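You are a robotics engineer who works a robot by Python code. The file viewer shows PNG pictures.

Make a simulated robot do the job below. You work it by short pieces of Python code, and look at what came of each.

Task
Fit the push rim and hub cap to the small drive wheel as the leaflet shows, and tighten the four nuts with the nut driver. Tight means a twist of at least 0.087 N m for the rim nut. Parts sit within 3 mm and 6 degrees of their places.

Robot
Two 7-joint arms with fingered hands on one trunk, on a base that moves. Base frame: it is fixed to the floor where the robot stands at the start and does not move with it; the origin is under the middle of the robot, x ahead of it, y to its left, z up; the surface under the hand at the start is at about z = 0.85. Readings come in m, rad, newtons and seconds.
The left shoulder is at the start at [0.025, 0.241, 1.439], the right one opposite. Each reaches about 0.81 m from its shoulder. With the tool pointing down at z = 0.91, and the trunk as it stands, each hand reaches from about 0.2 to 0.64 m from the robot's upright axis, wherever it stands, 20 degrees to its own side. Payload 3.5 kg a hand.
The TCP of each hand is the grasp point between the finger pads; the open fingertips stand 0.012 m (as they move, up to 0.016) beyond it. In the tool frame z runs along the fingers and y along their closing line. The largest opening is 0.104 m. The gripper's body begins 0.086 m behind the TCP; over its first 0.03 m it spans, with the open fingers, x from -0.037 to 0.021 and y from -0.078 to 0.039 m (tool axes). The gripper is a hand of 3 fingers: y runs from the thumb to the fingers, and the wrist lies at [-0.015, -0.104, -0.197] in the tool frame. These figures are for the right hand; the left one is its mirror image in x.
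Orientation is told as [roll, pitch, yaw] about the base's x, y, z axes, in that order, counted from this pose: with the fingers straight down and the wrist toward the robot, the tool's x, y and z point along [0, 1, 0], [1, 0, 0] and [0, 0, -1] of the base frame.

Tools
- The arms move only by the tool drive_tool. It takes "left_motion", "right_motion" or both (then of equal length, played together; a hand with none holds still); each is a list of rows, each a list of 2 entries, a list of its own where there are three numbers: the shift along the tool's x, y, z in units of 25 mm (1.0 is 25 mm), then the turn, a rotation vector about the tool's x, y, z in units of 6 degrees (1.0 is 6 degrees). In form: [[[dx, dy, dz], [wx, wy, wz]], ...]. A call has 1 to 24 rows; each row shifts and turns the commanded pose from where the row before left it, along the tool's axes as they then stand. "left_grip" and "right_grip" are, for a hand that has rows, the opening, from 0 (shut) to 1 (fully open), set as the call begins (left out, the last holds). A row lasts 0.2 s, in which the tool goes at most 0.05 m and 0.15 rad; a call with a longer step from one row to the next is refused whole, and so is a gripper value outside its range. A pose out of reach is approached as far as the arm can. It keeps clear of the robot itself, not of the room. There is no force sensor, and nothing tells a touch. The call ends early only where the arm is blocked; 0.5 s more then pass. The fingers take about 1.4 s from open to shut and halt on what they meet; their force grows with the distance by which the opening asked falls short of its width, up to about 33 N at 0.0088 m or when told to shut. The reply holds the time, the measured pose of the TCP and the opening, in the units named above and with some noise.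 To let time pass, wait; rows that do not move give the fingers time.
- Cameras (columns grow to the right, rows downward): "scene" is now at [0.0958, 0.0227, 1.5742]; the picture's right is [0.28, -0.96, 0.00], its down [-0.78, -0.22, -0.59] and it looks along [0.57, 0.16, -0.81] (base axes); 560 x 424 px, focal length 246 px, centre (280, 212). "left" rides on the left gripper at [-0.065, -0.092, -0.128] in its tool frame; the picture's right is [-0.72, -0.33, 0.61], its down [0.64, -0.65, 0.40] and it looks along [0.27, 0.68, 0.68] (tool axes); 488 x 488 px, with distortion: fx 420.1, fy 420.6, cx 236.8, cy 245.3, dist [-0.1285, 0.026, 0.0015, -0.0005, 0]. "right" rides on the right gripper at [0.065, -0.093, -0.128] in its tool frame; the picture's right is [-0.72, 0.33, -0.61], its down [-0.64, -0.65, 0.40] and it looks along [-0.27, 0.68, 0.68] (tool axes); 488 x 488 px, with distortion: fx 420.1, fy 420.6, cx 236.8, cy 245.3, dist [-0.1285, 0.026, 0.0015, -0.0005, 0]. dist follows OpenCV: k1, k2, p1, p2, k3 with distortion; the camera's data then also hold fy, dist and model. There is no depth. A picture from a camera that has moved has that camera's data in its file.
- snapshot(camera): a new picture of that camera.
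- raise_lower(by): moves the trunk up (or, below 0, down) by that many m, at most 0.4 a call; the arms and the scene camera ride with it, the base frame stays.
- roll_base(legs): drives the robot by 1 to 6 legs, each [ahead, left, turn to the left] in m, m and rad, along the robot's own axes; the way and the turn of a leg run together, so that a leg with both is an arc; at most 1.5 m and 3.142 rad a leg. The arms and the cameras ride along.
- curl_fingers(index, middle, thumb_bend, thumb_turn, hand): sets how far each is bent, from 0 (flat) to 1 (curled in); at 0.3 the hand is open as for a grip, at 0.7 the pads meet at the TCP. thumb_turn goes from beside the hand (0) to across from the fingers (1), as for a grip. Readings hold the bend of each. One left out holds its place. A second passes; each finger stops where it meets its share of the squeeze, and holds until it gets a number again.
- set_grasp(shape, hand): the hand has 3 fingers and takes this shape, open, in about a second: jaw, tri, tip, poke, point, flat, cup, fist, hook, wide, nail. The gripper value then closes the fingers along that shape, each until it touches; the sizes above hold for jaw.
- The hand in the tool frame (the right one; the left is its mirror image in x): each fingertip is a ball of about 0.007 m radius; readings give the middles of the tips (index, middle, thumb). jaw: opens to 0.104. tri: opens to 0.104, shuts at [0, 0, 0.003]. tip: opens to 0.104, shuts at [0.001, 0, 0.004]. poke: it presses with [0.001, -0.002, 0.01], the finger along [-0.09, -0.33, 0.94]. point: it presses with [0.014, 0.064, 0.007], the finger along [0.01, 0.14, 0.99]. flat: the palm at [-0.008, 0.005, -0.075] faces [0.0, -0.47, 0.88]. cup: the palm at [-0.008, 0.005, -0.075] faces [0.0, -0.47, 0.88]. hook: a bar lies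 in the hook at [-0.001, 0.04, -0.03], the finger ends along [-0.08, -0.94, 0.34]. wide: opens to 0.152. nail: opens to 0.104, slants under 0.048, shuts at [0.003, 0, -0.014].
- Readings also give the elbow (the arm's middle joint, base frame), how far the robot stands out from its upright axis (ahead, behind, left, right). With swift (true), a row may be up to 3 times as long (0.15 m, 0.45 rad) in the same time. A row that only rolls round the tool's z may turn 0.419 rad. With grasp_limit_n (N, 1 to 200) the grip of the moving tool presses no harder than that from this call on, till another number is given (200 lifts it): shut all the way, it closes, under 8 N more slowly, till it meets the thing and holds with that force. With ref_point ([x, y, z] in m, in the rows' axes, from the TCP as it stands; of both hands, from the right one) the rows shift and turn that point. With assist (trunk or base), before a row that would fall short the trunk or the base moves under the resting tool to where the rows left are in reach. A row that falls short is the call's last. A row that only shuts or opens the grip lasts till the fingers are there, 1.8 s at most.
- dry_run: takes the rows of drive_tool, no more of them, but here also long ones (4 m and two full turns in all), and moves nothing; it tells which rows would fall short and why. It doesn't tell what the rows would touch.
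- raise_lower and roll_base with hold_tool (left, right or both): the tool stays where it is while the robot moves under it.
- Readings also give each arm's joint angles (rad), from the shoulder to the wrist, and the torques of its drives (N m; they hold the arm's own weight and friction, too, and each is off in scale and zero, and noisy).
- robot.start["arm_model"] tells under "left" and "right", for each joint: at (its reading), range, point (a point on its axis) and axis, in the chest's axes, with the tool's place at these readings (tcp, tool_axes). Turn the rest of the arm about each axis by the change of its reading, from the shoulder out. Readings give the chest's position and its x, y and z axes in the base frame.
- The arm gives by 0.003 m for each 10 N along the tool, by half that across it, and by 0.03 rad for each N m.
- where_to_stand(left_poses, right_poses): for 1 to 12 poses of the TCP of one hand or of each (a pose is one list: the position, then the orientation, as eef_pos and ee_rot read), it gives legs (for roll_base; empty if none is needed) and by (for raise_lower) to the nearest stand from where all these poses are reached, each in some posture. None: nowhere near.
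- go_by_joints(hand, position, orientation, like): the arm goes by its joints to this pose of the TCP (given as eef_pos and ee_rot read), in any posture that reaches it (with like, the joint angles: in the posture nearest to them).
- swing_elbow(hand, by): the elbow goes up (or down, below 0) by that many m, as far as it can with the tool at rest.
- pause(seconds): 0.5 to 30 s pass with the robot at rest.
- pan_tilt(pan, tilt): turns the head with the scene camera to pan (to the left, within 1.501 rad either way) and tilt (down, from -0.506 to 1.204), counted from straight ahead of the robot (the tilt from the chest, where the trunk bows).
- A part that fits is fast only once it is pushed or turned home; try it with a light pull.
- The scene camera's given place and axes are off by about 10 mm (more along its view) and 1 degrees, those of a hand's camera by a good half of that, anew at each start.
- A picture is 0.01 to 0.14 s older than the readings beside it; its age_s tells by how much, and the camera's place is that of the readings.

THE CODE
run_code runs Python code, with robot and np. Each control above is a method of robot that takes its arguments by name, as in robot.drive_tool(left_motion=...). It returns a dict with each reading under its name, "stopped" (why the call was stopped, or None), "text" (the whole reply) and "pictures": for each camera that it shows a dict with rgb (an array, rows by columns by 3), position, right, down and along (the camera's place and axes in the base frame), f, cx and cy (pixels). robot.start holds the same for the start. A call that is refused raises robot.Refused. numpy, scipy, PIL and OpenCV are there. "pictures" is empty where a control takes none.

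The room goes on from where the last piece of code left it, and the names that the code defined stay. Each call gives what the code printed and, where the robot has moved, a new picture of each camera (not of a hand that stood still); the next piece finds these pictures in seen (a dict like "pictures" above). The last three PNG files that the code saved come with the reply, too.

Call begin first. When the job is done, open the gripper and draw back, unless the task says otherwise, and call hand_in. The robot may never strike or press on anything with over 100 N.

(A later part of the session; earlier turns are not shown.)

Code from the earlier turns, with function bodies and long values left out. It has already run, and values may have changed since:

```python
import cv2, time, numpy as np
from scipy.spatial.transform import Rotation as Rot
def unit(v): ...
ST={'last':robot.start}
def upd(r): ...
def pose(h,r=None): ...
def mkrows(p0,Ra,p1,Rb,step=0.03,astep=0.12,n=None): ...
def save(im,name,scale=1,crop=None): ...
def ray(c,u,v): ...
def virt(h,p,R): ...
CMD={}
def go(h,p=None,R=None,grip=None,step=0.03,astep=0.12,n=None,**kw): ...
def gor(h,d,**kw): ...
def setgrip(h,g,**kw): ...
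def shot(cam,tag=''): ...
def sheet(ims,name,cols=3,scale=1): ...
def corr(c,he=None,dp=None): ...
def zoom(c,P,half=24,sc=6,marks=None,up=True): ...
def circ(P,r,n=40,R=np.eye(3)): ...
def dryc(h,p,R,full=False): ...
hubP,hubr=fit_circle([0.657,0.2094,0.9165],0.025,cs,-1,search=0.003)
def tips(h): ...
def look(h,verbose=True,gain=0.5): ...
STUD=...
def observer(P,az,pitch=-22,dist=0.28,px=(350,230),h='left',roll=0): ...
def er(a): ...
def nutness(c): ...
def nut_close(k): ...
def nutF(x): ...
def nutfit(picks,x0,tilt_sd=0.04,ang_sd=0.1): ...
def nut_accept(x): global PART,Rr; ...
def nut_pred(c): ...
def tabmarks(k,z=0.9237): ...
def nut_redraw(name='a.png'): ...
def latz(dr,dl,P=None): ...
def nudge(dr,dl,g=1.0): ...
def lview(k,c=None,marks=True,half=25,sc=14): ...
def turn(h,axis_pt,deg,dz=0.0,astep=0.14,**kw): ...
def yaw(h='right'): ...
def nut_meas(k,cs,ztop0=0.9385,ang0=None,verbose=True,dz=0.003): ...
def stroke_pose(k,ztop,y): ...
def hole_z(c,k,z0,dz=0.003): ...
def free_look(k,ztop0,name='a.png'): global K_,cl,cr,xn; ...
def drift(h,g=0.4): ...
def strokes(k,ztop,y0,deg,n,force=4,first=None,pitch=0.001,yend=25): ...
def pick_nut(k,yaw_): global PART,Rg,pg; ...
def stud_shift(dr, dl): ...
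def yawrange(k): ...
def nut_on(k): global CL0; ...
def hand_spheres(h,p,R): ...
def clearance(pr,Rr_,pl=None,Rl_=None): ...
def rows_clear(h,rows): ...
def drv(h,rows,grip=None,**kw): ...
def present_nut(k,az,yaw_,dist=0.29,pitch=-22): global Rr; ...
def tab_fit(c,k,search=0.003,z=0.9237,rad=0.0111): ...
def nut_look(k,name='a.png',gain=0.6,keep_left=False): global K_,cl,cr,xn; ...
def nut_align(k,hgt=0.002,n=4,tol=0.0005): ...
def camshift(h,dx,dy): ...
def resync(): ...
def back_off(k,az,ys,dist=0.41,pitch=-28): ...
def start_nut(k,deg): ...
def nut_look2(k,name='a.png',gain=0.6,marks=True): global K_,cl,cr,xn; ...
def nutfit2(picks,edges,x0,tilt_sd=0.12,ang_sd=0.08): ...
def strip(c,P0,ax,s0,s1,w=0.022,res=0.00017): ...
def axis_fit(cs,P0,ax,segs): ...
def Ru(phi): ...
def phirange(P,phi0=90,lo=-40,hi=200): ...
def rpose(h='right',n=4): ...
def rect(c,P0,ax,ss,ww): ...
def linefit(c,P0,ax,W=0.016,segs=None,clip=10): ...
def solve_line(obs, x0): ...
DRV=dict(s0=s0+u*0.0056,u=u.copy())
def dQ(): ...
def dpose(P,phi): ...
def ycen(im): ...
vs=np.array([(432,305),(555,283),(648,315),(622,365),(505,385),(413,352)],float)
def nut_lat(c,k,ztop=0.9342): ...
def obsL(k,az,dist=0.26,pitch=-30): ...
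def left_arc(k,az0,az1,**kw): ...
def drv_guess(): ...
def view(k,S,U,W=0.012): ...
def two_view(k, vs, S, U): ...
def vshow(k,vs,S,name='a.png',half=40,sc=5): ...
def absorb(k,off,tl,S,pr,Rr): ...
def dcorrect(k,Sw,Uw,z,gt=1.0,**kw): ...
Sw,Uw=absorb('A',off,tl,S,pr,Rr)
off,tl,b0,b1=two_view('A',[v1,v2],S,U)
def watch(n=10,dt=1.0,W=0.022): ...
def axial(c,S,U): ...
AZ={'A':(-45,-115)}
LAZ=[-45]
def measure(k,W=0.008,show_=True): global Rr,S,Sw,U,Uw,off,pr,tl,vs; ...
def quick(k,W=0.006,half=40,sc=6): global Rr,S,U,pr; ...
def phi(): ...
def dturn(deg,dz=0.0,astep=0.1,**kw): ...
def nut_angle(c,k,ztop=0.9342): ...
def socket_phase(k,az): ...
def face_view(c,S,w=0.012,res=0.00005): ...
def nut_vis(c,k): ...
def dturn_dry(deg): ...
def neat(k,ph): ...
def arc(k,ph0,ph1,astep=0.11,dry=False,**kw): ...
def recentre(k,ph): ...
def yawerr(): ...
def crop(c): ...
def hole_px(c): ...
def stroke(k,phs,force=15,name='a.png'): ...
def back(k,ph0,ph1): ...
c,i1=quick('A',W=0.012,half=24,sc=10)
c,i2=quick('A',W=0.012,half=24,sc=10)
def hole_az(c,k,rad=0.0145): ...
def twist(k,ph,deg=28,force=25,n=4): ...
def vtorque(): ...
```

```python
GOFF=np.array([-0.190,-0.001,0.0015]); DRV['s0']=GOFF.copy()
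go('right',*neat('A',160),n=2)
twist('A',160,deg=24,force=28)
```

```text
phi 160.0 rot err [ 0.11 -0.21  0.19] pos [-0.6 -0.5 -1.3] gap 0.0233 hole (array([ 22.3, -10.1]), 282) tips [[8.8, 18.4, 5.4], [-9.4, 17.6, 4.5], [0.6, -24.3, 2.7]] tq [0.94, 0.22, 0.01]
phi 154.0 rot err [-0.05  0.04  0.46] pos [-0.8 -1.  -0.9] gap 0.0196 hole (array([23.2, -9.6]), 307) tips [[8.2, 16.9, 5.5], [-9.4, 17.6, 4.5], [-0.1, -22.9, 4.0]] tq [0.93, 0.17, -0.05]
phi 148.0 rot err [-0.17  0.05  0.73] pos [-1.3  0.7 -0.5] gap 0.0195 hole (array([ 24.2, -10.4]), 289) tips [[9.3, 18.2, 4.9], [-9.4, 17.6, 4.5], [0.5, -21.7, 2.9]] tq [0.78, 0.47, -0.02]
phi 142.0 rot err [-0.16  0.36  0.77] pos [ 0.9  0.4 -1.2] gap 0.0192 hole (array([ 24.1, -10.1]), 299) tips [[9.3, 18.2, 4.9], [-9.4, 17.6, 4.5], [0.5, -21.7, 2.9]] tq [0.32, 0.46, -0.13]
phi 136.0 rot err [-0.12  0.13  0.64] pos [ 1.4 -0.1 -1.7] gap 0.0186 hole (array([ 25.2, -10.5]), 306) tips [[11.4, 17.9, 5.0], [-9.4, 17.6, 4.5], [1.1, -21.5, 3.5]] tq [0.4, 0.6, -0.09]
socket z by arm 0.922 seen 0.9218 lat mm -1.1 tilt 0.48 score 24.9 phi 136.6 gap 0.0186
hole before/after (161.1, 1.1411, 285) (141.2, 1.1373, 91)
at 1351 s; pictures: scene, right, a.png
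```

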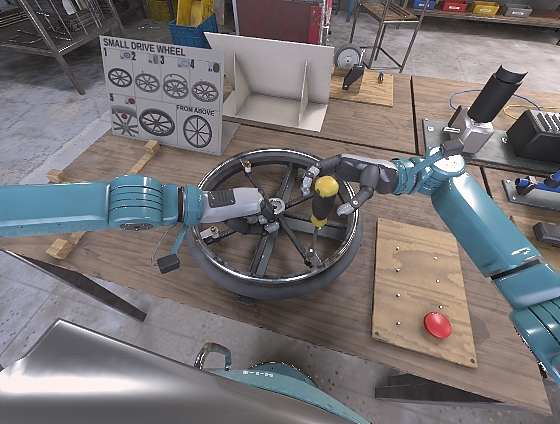

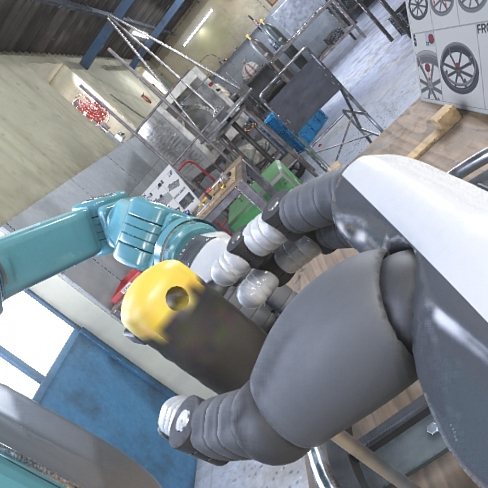

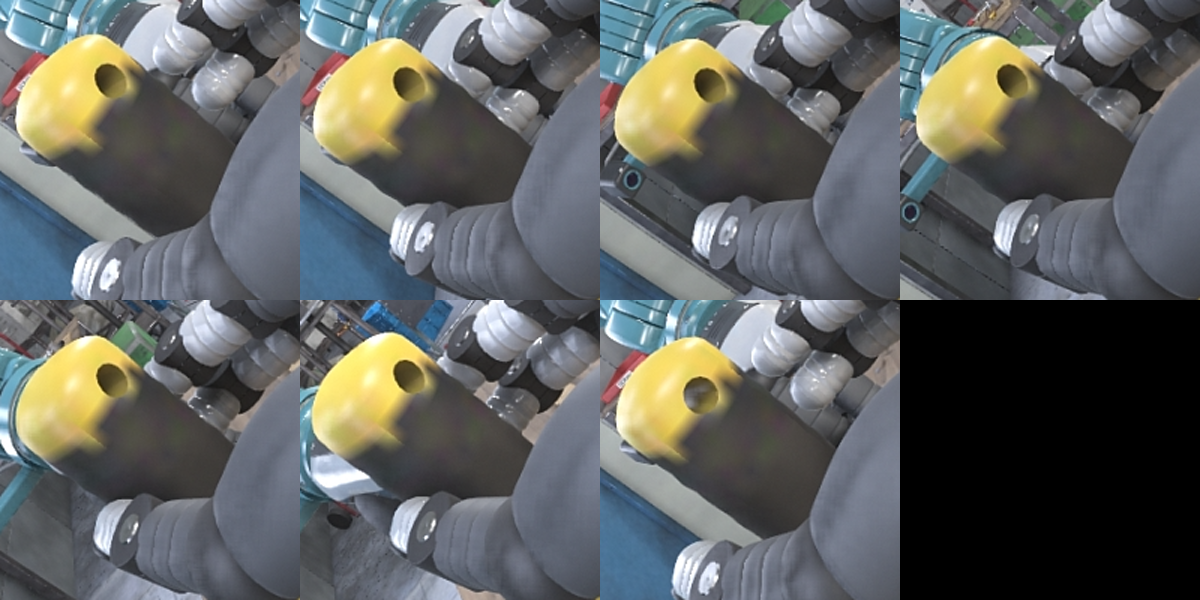

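```python
arc('A',160,170); recentre('A',170)
twist('A',170,deg=30,force=28,n=5)
```

```text
phi 170.0 rot err [-0.11  0.03  0.04] pos [ 0.6  1.9 -1.1] gap 0.0283 hole (array([13.9, 10.7]), 125) tips [[9.1, 19.1, 3.5], [-9.4, 19.1, 3.9], [-0.1, -23.7, 2.9]] tq [0.89, 0.15, 0.01]
phi 164.0 rot err [0.02 0.07 0.48] pos [ 0.8  1.1 -1.1] gap 0.0256 hole (array([15.9,  3.5]), 285) tips [[7.6, 18.7, 4.2], [-9.5, 18.6, 4.4], [0.1, -21.7, 1.8]] tq [0.27, 0.37, -0.03]
phi 158.0 rot err [ 0.04 -0.06  0.93] pos [-1.  -0.7 -0.8] gap 0.0251 hole (array([17.1,  3.4]), 419) tips [[7.6, 20.4, 4.0], [-8.8, 19.3, 4.7], [-0.8, -21.4, 1.8]] tq [0.44, 0.7, 0.01]
phi 152.0 rot err [0.01 0.01 0.45] pos [ 0.1  0.8 -2.2] gap 0.0252 hole (array([17.4,  2.7]), 432) tips [[8.6, 20.0, 3.4], [-7.8, 20.0, 3.7], [-0.8, -21.4, 1.8]] tq [1.5, 1.14, 0.15]
phi 146.0 rot err [0.09 0.23 0.61] pos [-0.1  0.6 -2.3] gap 0.0252 hole (array([18.3,  2.7]), 405) tips [[8.6, 20.0, 3.4], [-7.8, 20.0, 3.7], [-0.8, -21.4, 1.8]] tq [1.14, 1.09, 0.11]
phi 140.0 rot err [-0.21  0.19  0.76] pos [ 0.1 -0.2 -1.5] gap 0.0252 hole (array([19. ,  2.2]), 409) tips [[8.6, 20.0, 3.4], [-7.8, 20.0, 3.7], [-0.8, -21.4, 1.8]] tq [0.97, 1.08, 0.03]
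socket z by arm 0.9222 seen 0.9221 lat mm -0.86 tilt 0.13 score 24.6 phi 140.8 gap 0.0252
hole before/after None (119.6, 1.1395, 80)
at 1361 s; pictures: scene, right, a.png
```

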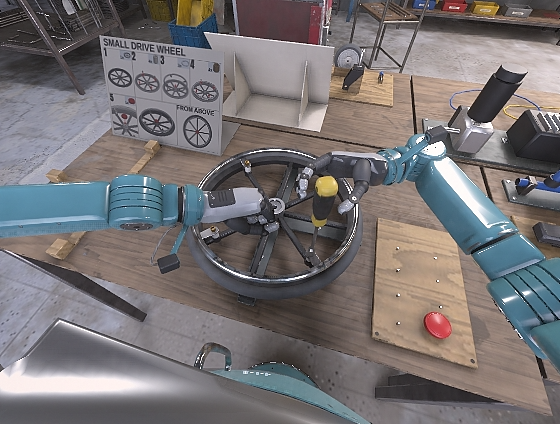

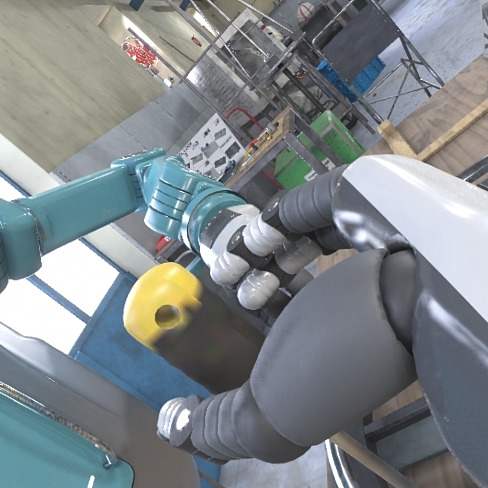

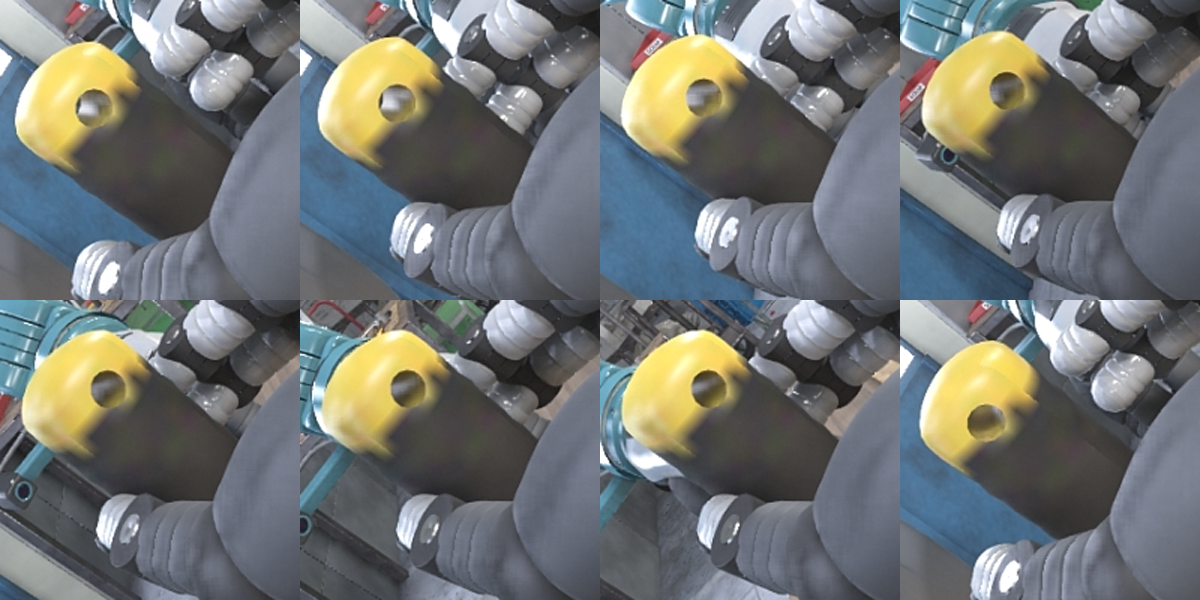

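```python
def jac():
    m=robot.start['arm_model']['right']; r=ST['last']; q=np.array(r['right_joint angles']); Rc=np.array(r['chest axes']).T; pc=np.array(r['chest position'])
    Q=np.eye(3); t=np.zeros(3); ax=[]; pt=[]
    for j in range(7):
        a=Q@np.array(m['axis'][j]); p=Q@np.array(m['point'][j])+t; ax.append(Rc@a); pt.append(Rc@p+pc)
        Rj=Rot.from_rotvec(unit(a)*(q[j]-m['at'][j])).as_matrix(); Q=Rj@Q; t=Rj@(t-p)+p
    return np.array(ax),np.array(pt),Rc@(Q@np.array(m['tcp'])+t)+pc
def tqread(n=6):
    T=[]
    for i in range(n): upd(robot.snapshot(camera='scene')); T.append(ST['last']['right_joint torques'])
    return np.mean(T,0),np.std(T,0)
def logstroke(k,phs):
    out=[]; ph=phs[0]
    for p_ in phs:
        if p_!=ph: arc(k,ph,p_,astep=0.08)
        ph=p_; T,sd=tqread(); c=shot('right'); out.append(dict(ph=p_,T=T,sd=sd,J=jac(),e=yawerr()[0],hole=hole_px(c),im=crop(c),gap=ST['last']['right_finger_gap']))
    return out
def wrench(k,a,b):
    ax,pt,tcp=a['J']; P=np.r_[STUD[k][:2],1.114]
    A=np.c_[np.cross(ax,P-pt),ax]; sg=np.array([0.35,0.35,0.25,0.25,0.1,0.1,0.06]); d=a['T']-b['T']
    pri=np.array([3,3,4,0.1,0.1,1.0]); M=np.r_[A/sg[:,None],np.diag(1/pri)]; w=np.linalg.lstsq(M,np.r_[d/sg,np.zeros(6)],rcond=None)[0]
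    return w,np.sqrt(np.linalg.inv(M.T@M)[5,5]),d
phs=[170,164,158,152,146]
arc('A',170,176); arc('A',176,170)
free=logstroke('A',phs); arc('A',146,176); arc('A',176,170)
setgrip('right',0.0,grasp_limit_n=28)
load=logstroke('A',phs); setgrip('right',0.52); arc('A',146,170); c1=shot('right'); print(hole_az(c1,'A'))
for a,b in zip(load,free):
    w,s,d=wrench('A',a,b); print(a['ph'],'F',w[:3].round(1),'M',w[3:].round(2),'+-',round(s,2),'dT',d.round(2),'dyaw',round(a['e'][2]-b['e'][2],2),a['hole'],a['gap'])
print(load[0]['sd'].round(2),load[0]['J'][2],pose('right')[0])
sheet([a['im'] for a in load]+[crop(c1)],'a.png',6)
```

```text
(115.4, 1.1412, 230)
170 F [ 1.9  0.5 -0.2] M [ 0.   -0.03  0.36] +- 0.34 dT [ 0.54  0.06 -0.01 -0.21 -0.06 -0.02 -0.02] dyaw -0.06 (array([ 5.5, 13.1]), 307) 0.0249
164 F [ 1.1  0.9 -0.5] M [-0.01 -0.02  0.08] +- 0.34 dT [ 0.14 -0.04 -0.01 -0.24 -0.17  0.21 -0.01] dyaw -0.06 (array([ 7.7, 12.2]), 335) 0.0241
158 F [ 1.4  2.2 -2.3] M [ 0.01  0.01 -0.03] +- 0.34 dT [-0.47 -0.11 -0.5  -0.84 -0.57  0.52 -0.05] dyaw 0.8 (array([ 9.4, 10.8]), 347) 0.0235
152 F [-0.5  0.2 -0.5] M [ 0.04 -0.   -0.45] +- 0.33 dT [-0.24  0.29 -0.12 -0.3  -0.1   0.38 -0.06] dyaw 0.63 (array([10.5, 12.3]), 302) 0.0235
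146 F [ 3.1  2.8 -1.1] M [ 0.11 -0.02  0.25] +- 0.33 dT [ 0.2  -0.58 -0.06 -1.18 -0.17  0.62 -0.1 ] dyaw 0.63 (array([11.8, 11.6]), 302) 0.0234
[0. 0. 0. 0. 0. 0. 0.] [0.5616 0.0826 1.115 ] [0.5618 0.0823 1.1137]
at 1375 s; pictures: scene, a.png
```

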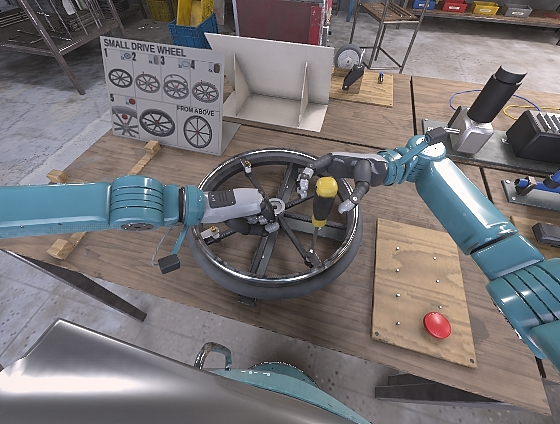

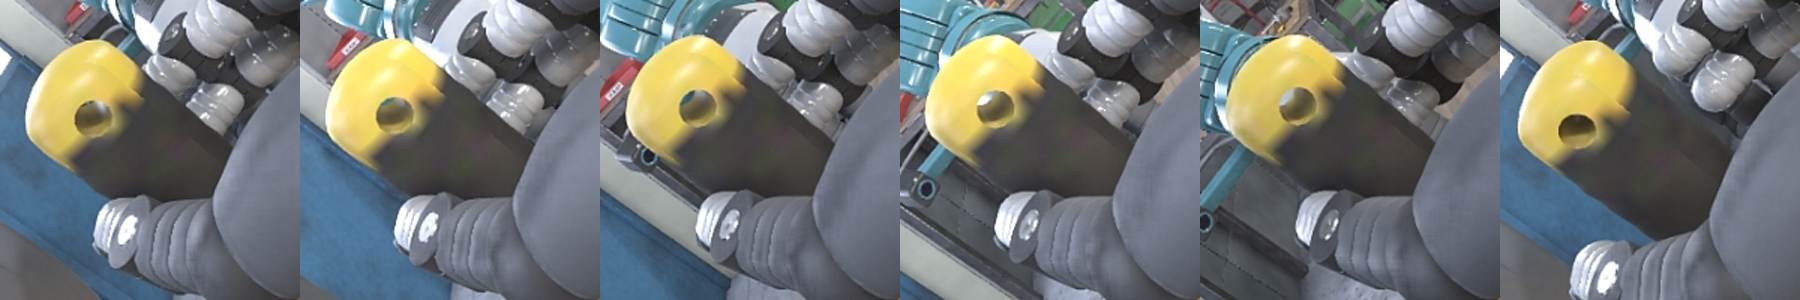

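```python
def liftoff(k,ph0,ph):
    global GOFF
    GOFF=np.array([-0.190,-0.001,-0.002]); 
    if abs(ph-ph0)>1: arc(k,ph0,ph)
    recentre(k,ph); DRV['s0']=GOFF+[-0.0015,0,0]; DRV['u']=np.array([1.,0,0])
    setgrip('right',0.0,grasp_limit_n=15); print(tips('right').round(4).tolist())
    upd(robot.curl_fingers(hand='right',thumb_turn=1.0)); print(tips('right').round(4).tolist())
    gor('right',[0,0,0.006],step=0.003); c,i1=quick(k,W=0.012,half=30,sc=8)
    gor('right',[0,0,0.016],step=0.004); c,i2=quick(k,W=0.02,half=30,sc=8)
    a,z,cc=nut_angle(c,k,0.9337); print('nut',k,'angle',round(a,1),'top',round(z,4),'HEXOFF if no roll',round((a-phi()+30)%60-30,1))
    sheet([i1,i2,zoom(cc,np.r_[STUD[k][:2],0.929],half=16,sc=15,marks=[])],'a.png',3); return a
aA=liftoff('A',170,150)
```

```text
[[0.0089, 0.0211, 0.0041], [-0.0097, 0.0194, 0.0046], [-0.0001, -0.0248, 0.0033]]
[[0.0097, 0.0188, 0.0036], [-0.0097, 0.0194, 0.0046], [0.0021, -0.0237, 0.003]]
socket z by arm 0.929 seen 0.9297 lat mm -0.83 tilt 0.11 score 22.9 phi 150.1 gap 0.0278
socket z by arm 0.9427 seen 0.9458 lat mm 11.57 tilt -2.84 score 23.9 phi 150.1 gap 0.0279
nut A angle -19.3 top 0.9334 HEXOFF if no roll 10.6
at 1382 s; pictures: scene, right, a.png
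```

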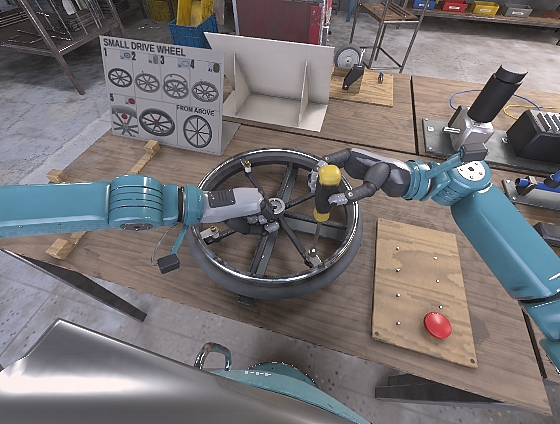

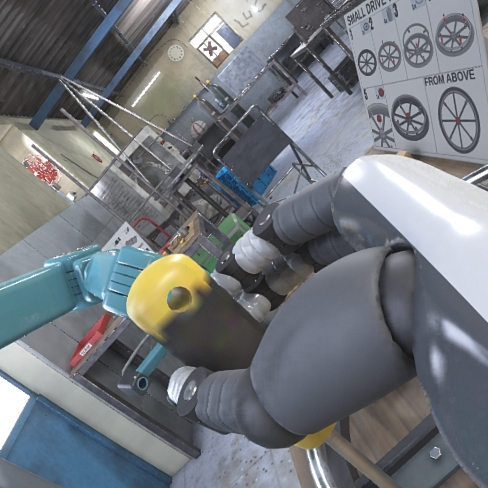

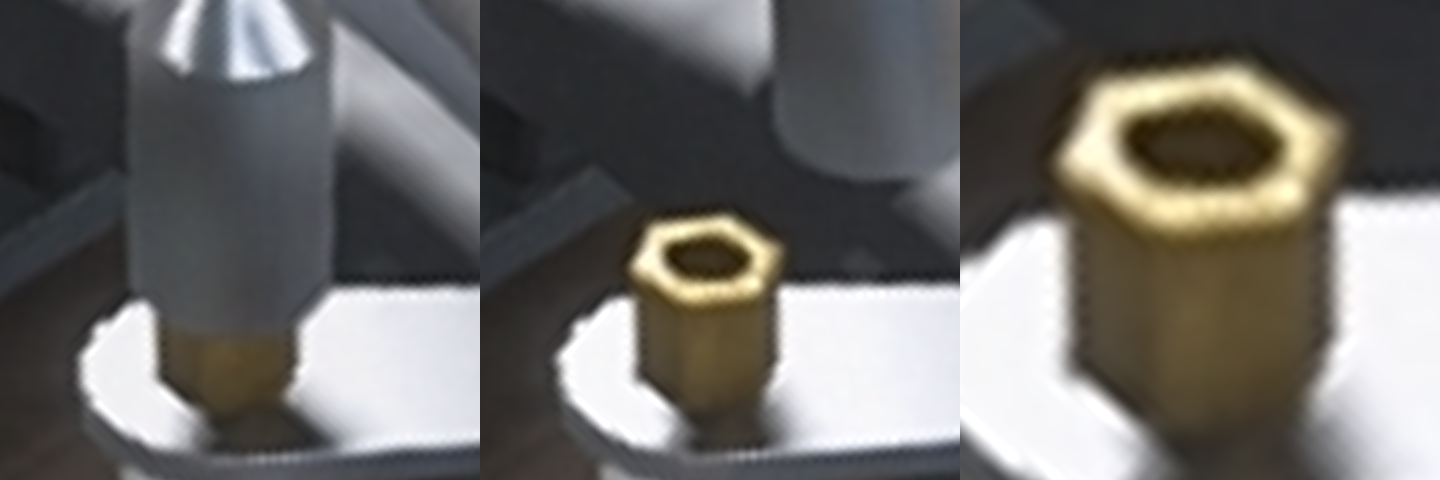

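```python
gor('right',[0,0,0.02],step=0.01)
measure('A',W=0.022,show_=False)
PB=STUD['B']
def phirange2(k,phi0,z=1.114):
    out=[]; P=np.r_[STUD[k][:2],z]
    for end in (phi0+96,phi0-96):
        rows=mkrows(*CMD['right'],P,Ru(phi0),n=8); ph=np.linspace(phi0,end,17)
        for a,b in zip(ph[:-1],ph[1:]): rows+=mkrows(P,Ru(a),P,Ru(b),n=1)
        t=robot.dry_run(right_motion=rows)['text']
        import re
        m=re.search(r'\(row (\d+): ([^;]*)',t)
        out.append((float(phi0+(end-phi0)/16*(int(m.group(1))-9)),m.group(2)) if m else (end,'ok'))
    return out
print(phirange2('B',100))
for az in (0,-15,-30,-45,-70,-90,-110):
    pl,Rl=obsL('B',az); print(az,pl.round(3),np.round(virt('left',pl,Rl)['position'],3),[round(float(clearance(*neat('B',a),pl,Rl)),3) for a in (30,60,100,140)],dryc('left',pl,Rl)[:150])
```

```text
off mm [-12.91  -5.1 ] z 0.967 tilt [3.27 1.82] ax [3.  2.2] scores [np.float64(24.4), np.float64(16.9)] nut d [np.float64(-1.1), np.float64(0.2)] s0 [-0.1889 -0.0101  0.0047] u [ 0.998  0.052 -0.032]
[(124.0, 'the arm is stretched'), (22.0, 'the arm would meet the other arm')]
0 [0.709 0.154 1.013] [0.562 0.101 1.079] [-0.074, 0.027, 0.049, 0.051] every row is in reach
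-15 [0.723 0.173 1.013] [0.568 0.159 1.079] [-0.029, 0.04, 0.05, 0.051] every row is in reach
-30 [0.741 0.187 1.013] [0.588 0.214 1.079] [0.027, 0.048, 0.05, 0.05] every row is in reach
-45 [0.762 0.196 1.013] [0.621 0.262 1.079] [0.04, 0.049, 0.051, 0.049] every row is in reach
-70 [0.8   0.198 1.013] [0.7   0.317 1.079] [0.049, 0.05, 0.05, 0.047] left hand would fall short: row 9, 11, 12, 14, 16 (row 9: the arm is stretched; short by 0.011 m and 0.035 rad; the last pose is in reach with the tru
-90 [0.829 0.187 1.013] [0.776 0.334 1.079] [0.05, 0.051, 0.049, 0.04] left hand would fall short: row 3, 4, 5, 6, 7, 8, 9, 10, 11, 12, 13, 14, 15, 16 (row 3: the arm is stretched; short by 0.004 m and 0.0 rad; the last p
-110 [0.853 0.168 1.013] [0.853 0.323 1.079] [0.051, 0.05, 0.047, 0.024] left hand would fall short: row 3, 4, 5, 6, 7, 8, 9, 10, 11, 12, 13, 14, 15, 16 (row 3: the arm is stretched; short by 0.015 m and 0.0 rad; no clear p
at 1387 s; pictures: scene, right, left
```

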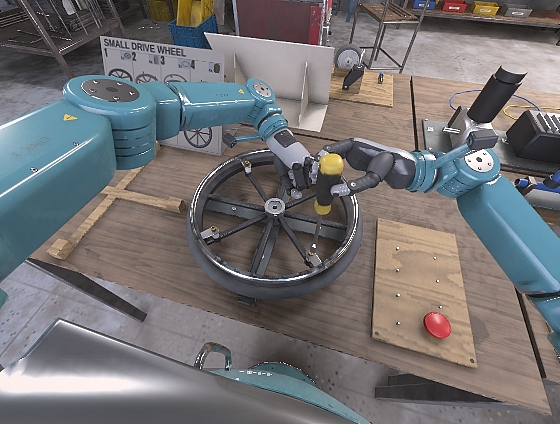

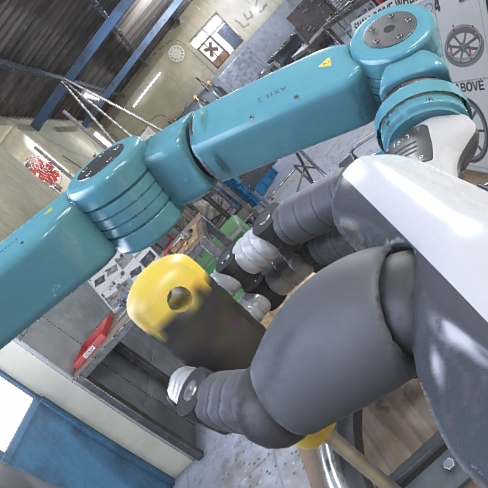

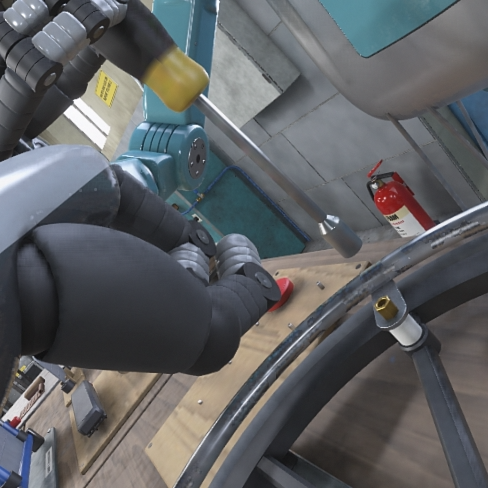

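```python
def socket_phase(k,az,ph):
    Sx=np.r_[STUD[k][:2],1.14]
    p,R=dpose(Sx,ph); t=dryc('right',p,R); print(t[:120]); go('right',p,R,step=0.02,astep=0.06)
    pl,Rl=observer(Sx,az,pitch=-47,dist=0.19,px=(190,70)); print(dryc('left',pl,Rl)[:120]); go('left',pl,Rl)
    cl=look('left',False,gain=0.5); S,U,pr,Rr=drv_guess()
    return cl,S,U
def top_face(c,k,ztop):
    a,z,cc=nut_angle(c,k,ztop); return face_view(cc,np.r_[STUD[k][:2],z],w=0.009,res=0.0000375),a,z
AZ['B']=(0,-60)
go('left',*obsL('B',-60)); LAZ[0]=-60; look('left',False)
p,R=dpose(np.r_[PB[:2]+[0,-0.03],1.0],105); print(dryc('right',p,R)); go('right',p,R,step=0.02,astep=0.06)
c=look('left',False,gain=0); f1,a1,z1=top_face(c,'B',0.934); zz1=zoom(c,np.r_[PB[:2],0.929],half=16,sc=15,marks=[])
left_arc('B',-60,-20); c=look('left',False,gain=0); f2,a2,z2=top_face(c,'B',0.934); zz2=zoom(c,np.r_[PB[:2],0.929],half=16,sc=15,marks=[])
print(a1,z1,a2,z2)
cl,S,U=socket_phase('B',-20,105); print(phi(),S)
sheet([f1,f2,face_view(cl,S+[0,0,0.0017]),zz1,zz2,zoom(cl,S,half=24,sc=10)],'a.png',3)
```

```text
every row is in reach
11.116947026940707 0.9340499999999997 12.338342735337044 0.9343999999999997
every row is in reach
every row is in reach
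105.31791064157711 [0.7845 0.1137 1.1412]
at 1397 s; pictures: scene, right, left, a.png
```

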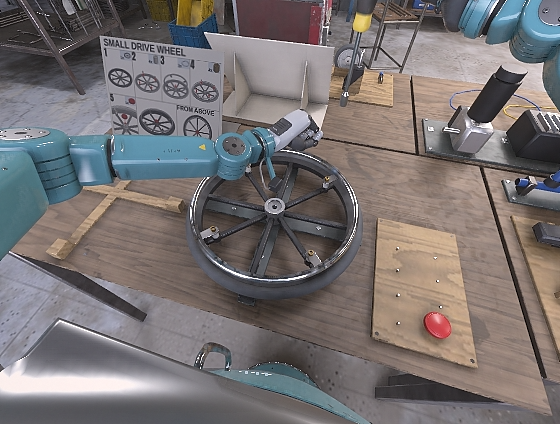

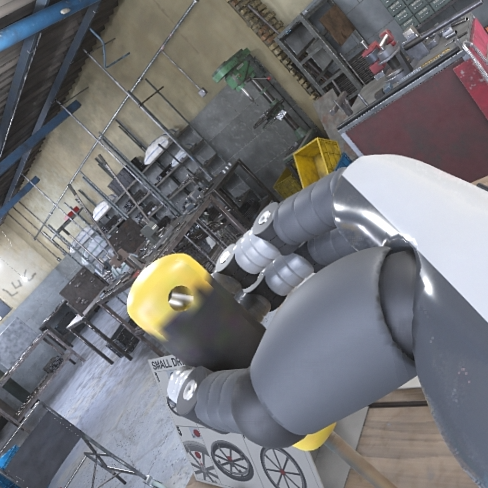

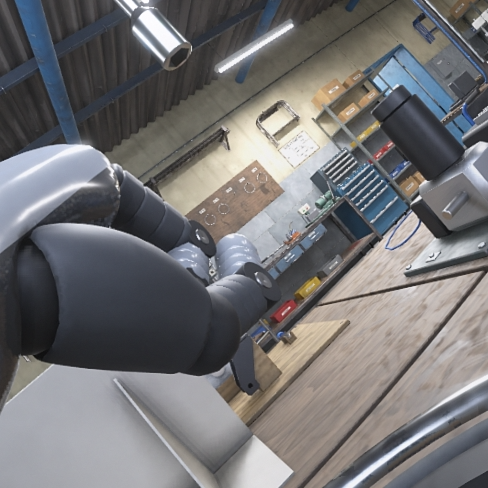

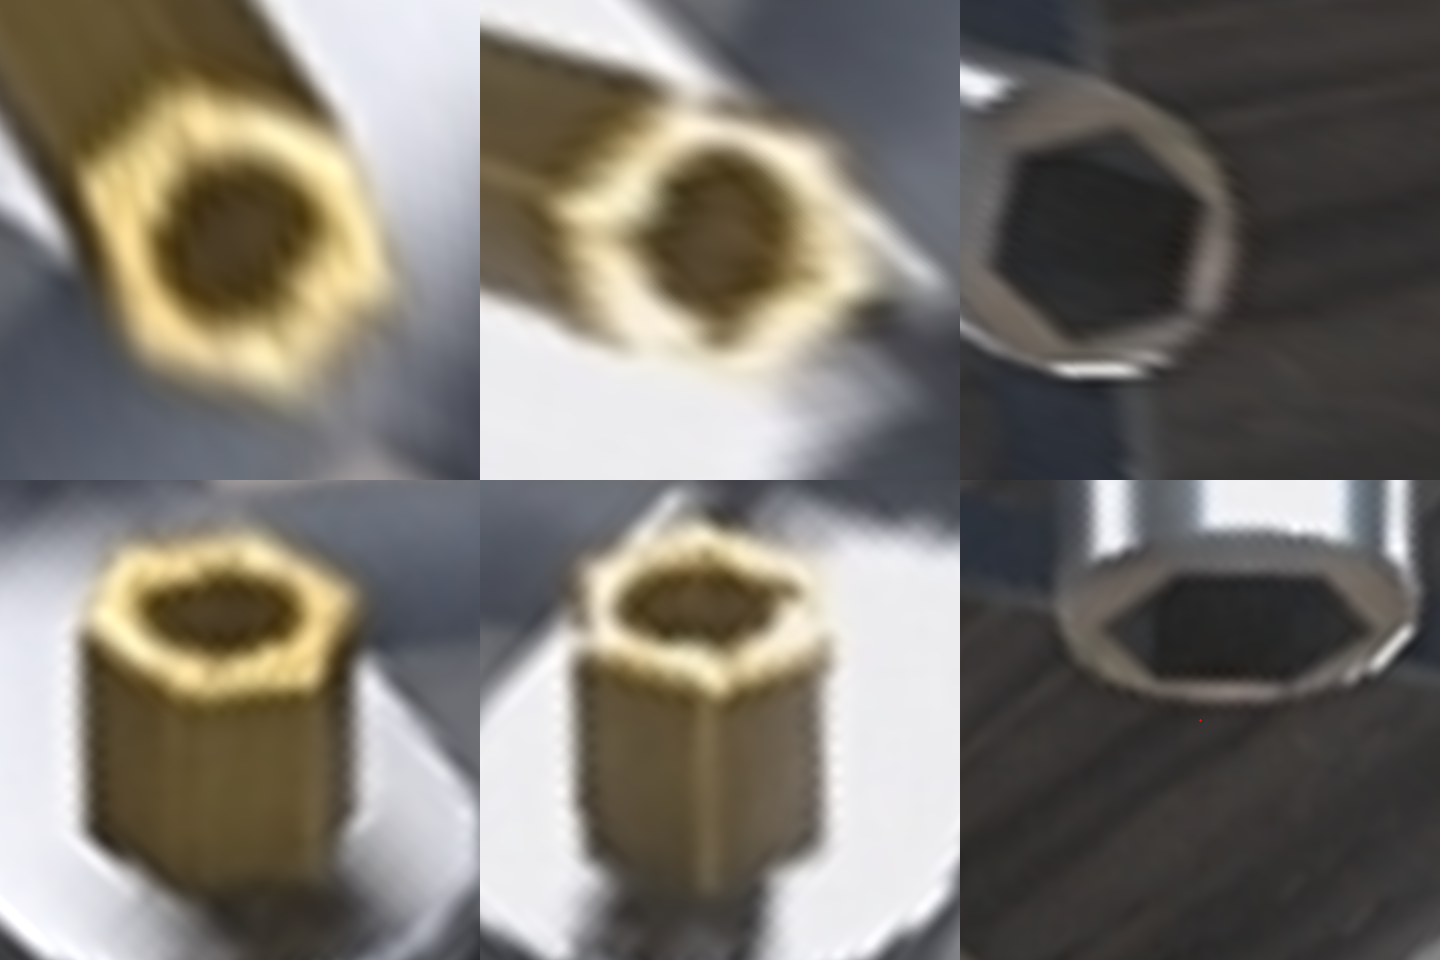

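```python
def approach(k,ph,az0):
    go('left',*obsL(k,az0)); LAZ[0]=az0; look('left',False)
    for _ in range(2): drift('right',0.5)
    p,R=dpose(np.r_[STUD[k][:2],1.0],ph); go('right',p,R,step=0.02,astep=0.06)
    p,R=dpose(np.r_[STUD[k][:2],0.946],ph); go('right',p,R,step=0.012,astep=0.06)
    measure(k,W=0.016,show_=False)
    dcorrect(k,Sw,Uw,0.9365); measure(k,W=0.006,show_=False)
    dturn(ph-phi())
def centre(k,n=6,tol=0.00055,zt=0.9343):
    measure(k,W=0.005,show_=False)
    for it in range(n):
        if np.linalg.norm(off)<tol and abs(Sw[2]-zt)<0.001: break
        gor('right',np.r_[-0.75*off,0.7*(zt-Sw[2])]); measure(k,W=0.004,show_=False)
    print('phi',round(phi(),1)); vshow(k,vs,S,half=24,sc=10)
AZ['B']=(-3,-60)
approach('B',73.3,-60)
centre('B')
```

```text
off mm [-3.76 -2.51] z 0.9463 tilt [ 0.24 -0.45] ax [-1.  0.] scores [np.float64(25.0), np.float64(18.9)] nut d [np.float64(-1.15), np.float64(-1.05)] s0 [-0.1893 -0.0119  0.0051] u [ 0.997  0.056 -0.043]
off mm [-1.03  1.21] z 0.9346 tilt [0.53 0.02] ax [-0.7 -0.5] scores [np.float64(21.3), np.float64(24.8)] nut d [np.float64(-0.9), np.float64(-1.3)] s0 [-0.1898 -0.0146  0.006 ] u [ 0.997  0.066 -0.043]
off mm [1.25 1.67] z 0.9339 tilt [-0.31 -0.2 ] ax [ 0.9 -0.1] scores [np.float64(25.2), np.float64(22.4)] nut d [np.float64(-1.05), np.float64(-0.6)] s0 [-0.1894 -0.0142  0.0057] u [ 0.997  0.06  -0.044]
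off mm [0.17 0.01] z 0.9344 tilt [-0.21 -0.36] ax [-0.4 -0.1] scores [np.float64(21.0), np.float64(24.4)] nut d [np.float64(-1.15), np.float64(-1.3)] s0 [-0.1897 -0.0136  0.0055] u [ 0.997  0.062 -0.046]
phi 73.5
at 1414 s; pictures: scene, right, left, a.png
```

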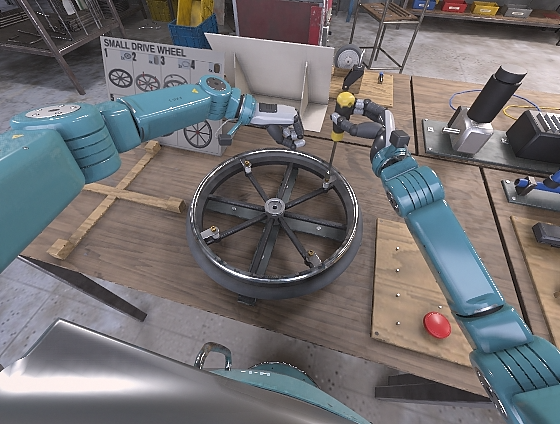

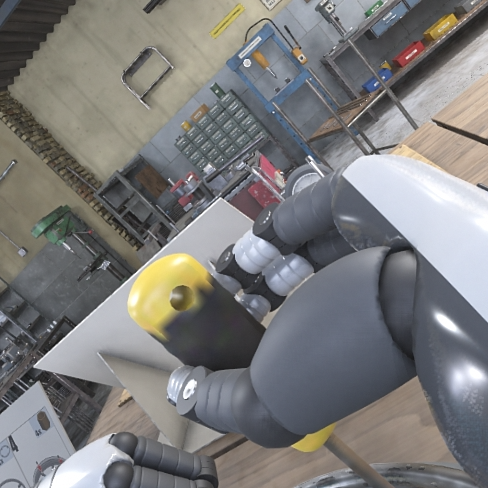

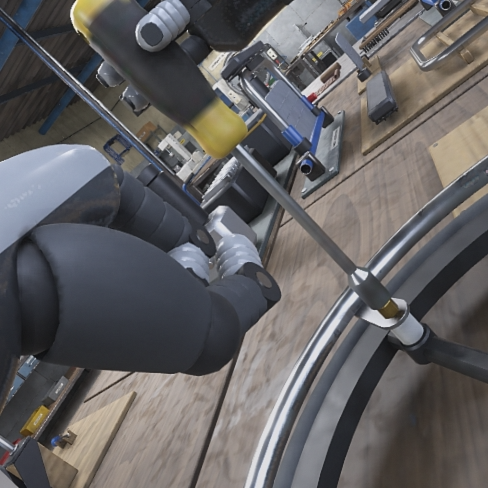

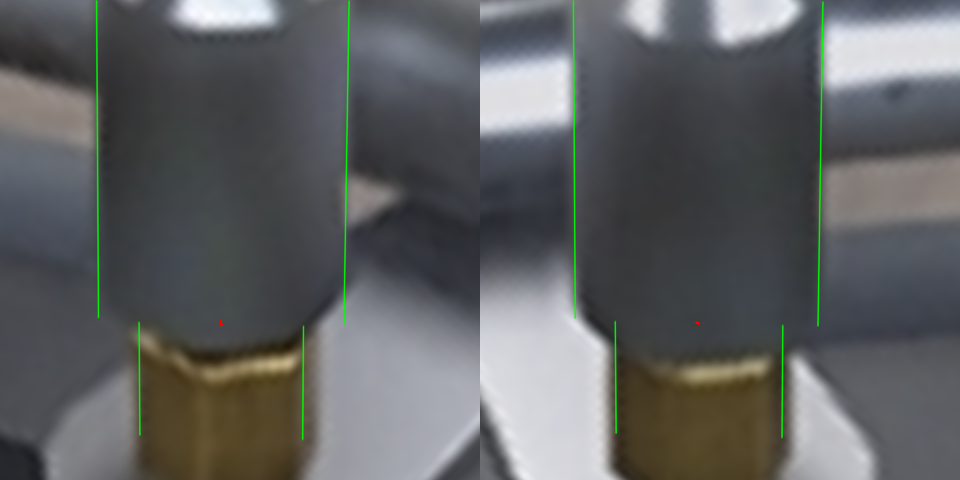

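```python
def dip(k,dz=-0.0045):
    gor('right',np.r_[-0.5*off,dz],n=3); c,i1=quick(k,half=24,sc=10); print('nut visible',nut_vis(c,k),ST['last']['right_joint torques']); return i1
i1=dip('B'); save(i1,'a.png')
```

```text
socket z by arm 0.9286 seen 0.9302 lat mm -0.44 tilt -0.15 score 24.9 phi 73.5 gap 0.0273
nut visible 5.2 [10.63, -2.46, 3.22, 4.82, -0.05, 1.12, 0.04]
at 1415 s; pictures: scene, right, a.png
```

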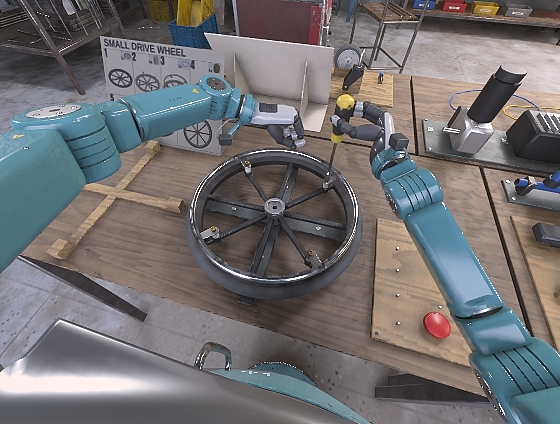

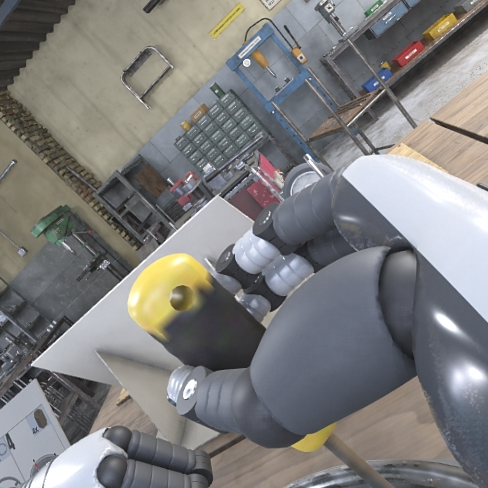

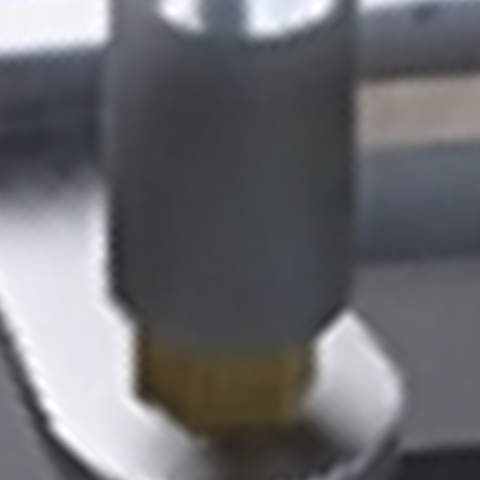

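```python
def ycen2(c):
    im=c['rgb'][205:385,100:290]; hsv=cv2.cvtColor(im,cv2.COLOR_RGB2HSV)
    m=((hsv[...,0]>18)&(hsv[...,0]<36)&(hsv[...,1]>70)&(hsv[...,2]>120)).astype(np.uint8); n,lab,stt,cen=cv2.connectedComponentsWithStats(m); j=1+stt[1:,4].argmax()
    return cen[j]+[100,205]
def stroke2(k,ph0,ph1,force=22,stp=15,name='a.png'):
    c0=shot('right'); a0=hole_az(c0,k)
    setgrip('right',0.0,grasp_limit_n=force); ims=[]; ph=ph0; y0=None
    for p_ in np.linspace(ph0,ph1,int(np.ceil(abs(ph1-ph0)/stp))+1):
        if p_!=ph: arc(k,ph,p_,astep=0.08)
        ph=p_; c=shot('right'); e,dp=yawerr(); ims.append(crop(c)); r=ST['last']; y=ycen2(c)
        if y0 is None: y0=y; g0=r['right_finger_gap']
        ha=hole_az(c,k)
        print('phi',round(p_),'yaw err',round(e[2],2),'gap',r['right_finger_gap'],'shift px',(y-y0).round(0),'hole',ha and ha[0],'hole-phi',ha and round((ha[0]-p_+90)%180-90),'tq6',r['right_joint torques'][5])
        if np.linalg.norm(y-y0)>17: print('handle rolls: stop'); break
    setgrip('right',0.52); c1=shot('right'); ims.append(crop(c1)); print('hole before',a0,'after',hole_az(c1,k)); c,i=quick(k,W=0.012,half=24,sc=10); ims.append(cv2.resize(i,(300,300)))
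    sheet(ims,name,5); return ph
def seat(k):
    global GOFF
    gor('right',[0,0,-0.0035],n=2); c,i1=quick(k,half=24,sc=10)
    gor('right',[0,0,-0.003],n=2); c,i2=quick(k,half=24,sc=10); v=nut_vis(c,k); print('nut visible',v)
    if v>2: sheet([i1,i2],'b.png',2); raise Exception('not down')
    setgrip('right',0.35,grasp_limit_n=20); c,i3=quick(k,W=0.012,half=24,sc=10); sheet([i1,i2,i3],'b.png',3)
    setgrip('right',0.52); ph=phi(); GOFF=np.array([-0.190,-0.001,0.0015]); go('right',*neat(k,ph),step=0.004,astep=0.04)
    DRV['s0']=GOFF.copy(); DRV['u']=np.array([1.,0,0]); return ph
ph=seat('B'); print(arc('B',ph,118,dry=True))
arc('B',ph,118); recentre('B',118)
print([round(float(clearance(*neat('B',a))),3) for a in (30,45,60,100,118)],arc('B',118,35,dry=True))
ph=stroke2('B',118,43)
```

```text
socket z by arm 0.9259 seen 0.9261 lat mm -0.77 tilt -0.07 score 25.9 phi 73.5 gap 0.0273
socket z by arm 0.9246 seen 0.924 lat mm -0.82 tilt -0.11 score 25.7 phi 73.5 gap 0.0273
nut visible 0.0
socket z by arm 0.9247 seen 0.9227 lat mm -1.12 tilt -0.26 score 25.8 phi 73.5 gap 0.0363
every row is in reach
[0.049, 0.051, 0.053, 0.054, 0.053] every row is in reach
phi 118 yaw err -0.27 gap 0.0253 shift px [0. 0.] hole 32.9 hole-phi -85 tq6 0.57
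phi 103 yaw err 0.12 gap 0.0215 shift px [-1. -1.] hole 18.5 hole-phi -84 tq6 0.92
phi 88 yaw err 0.17 gap 0.0215 shift px [-2. -1.] hole 4.8 hole-phi -83 tq6 1.15
phi 73 yaw err -0.02 gap 0.0215 shift px [-3. -1.] hole 162.3 hole-phi 89 tq6 0.6
phi 58 yaw err 0.03 gap 0.0215 shift px [-3. -0.] hole 164.7 hole-phi -73 tq6 0.61
phi 43 yaw err -0.1 gap 0.0215 shift px [-3.  0.] hole 157.6 hole-phi -65 tq6 0.75
hole before (47.6, 1.1412, 261) after (158.1, 1.1406, 195)
socket z by arm 0.9231 seen 0.9227 lat mm -0.95 tilt 0.09 score 26.6 phi 43.0 gap 0.0536
at 1433 s; pictures: scene, right, b.png, a.png
```

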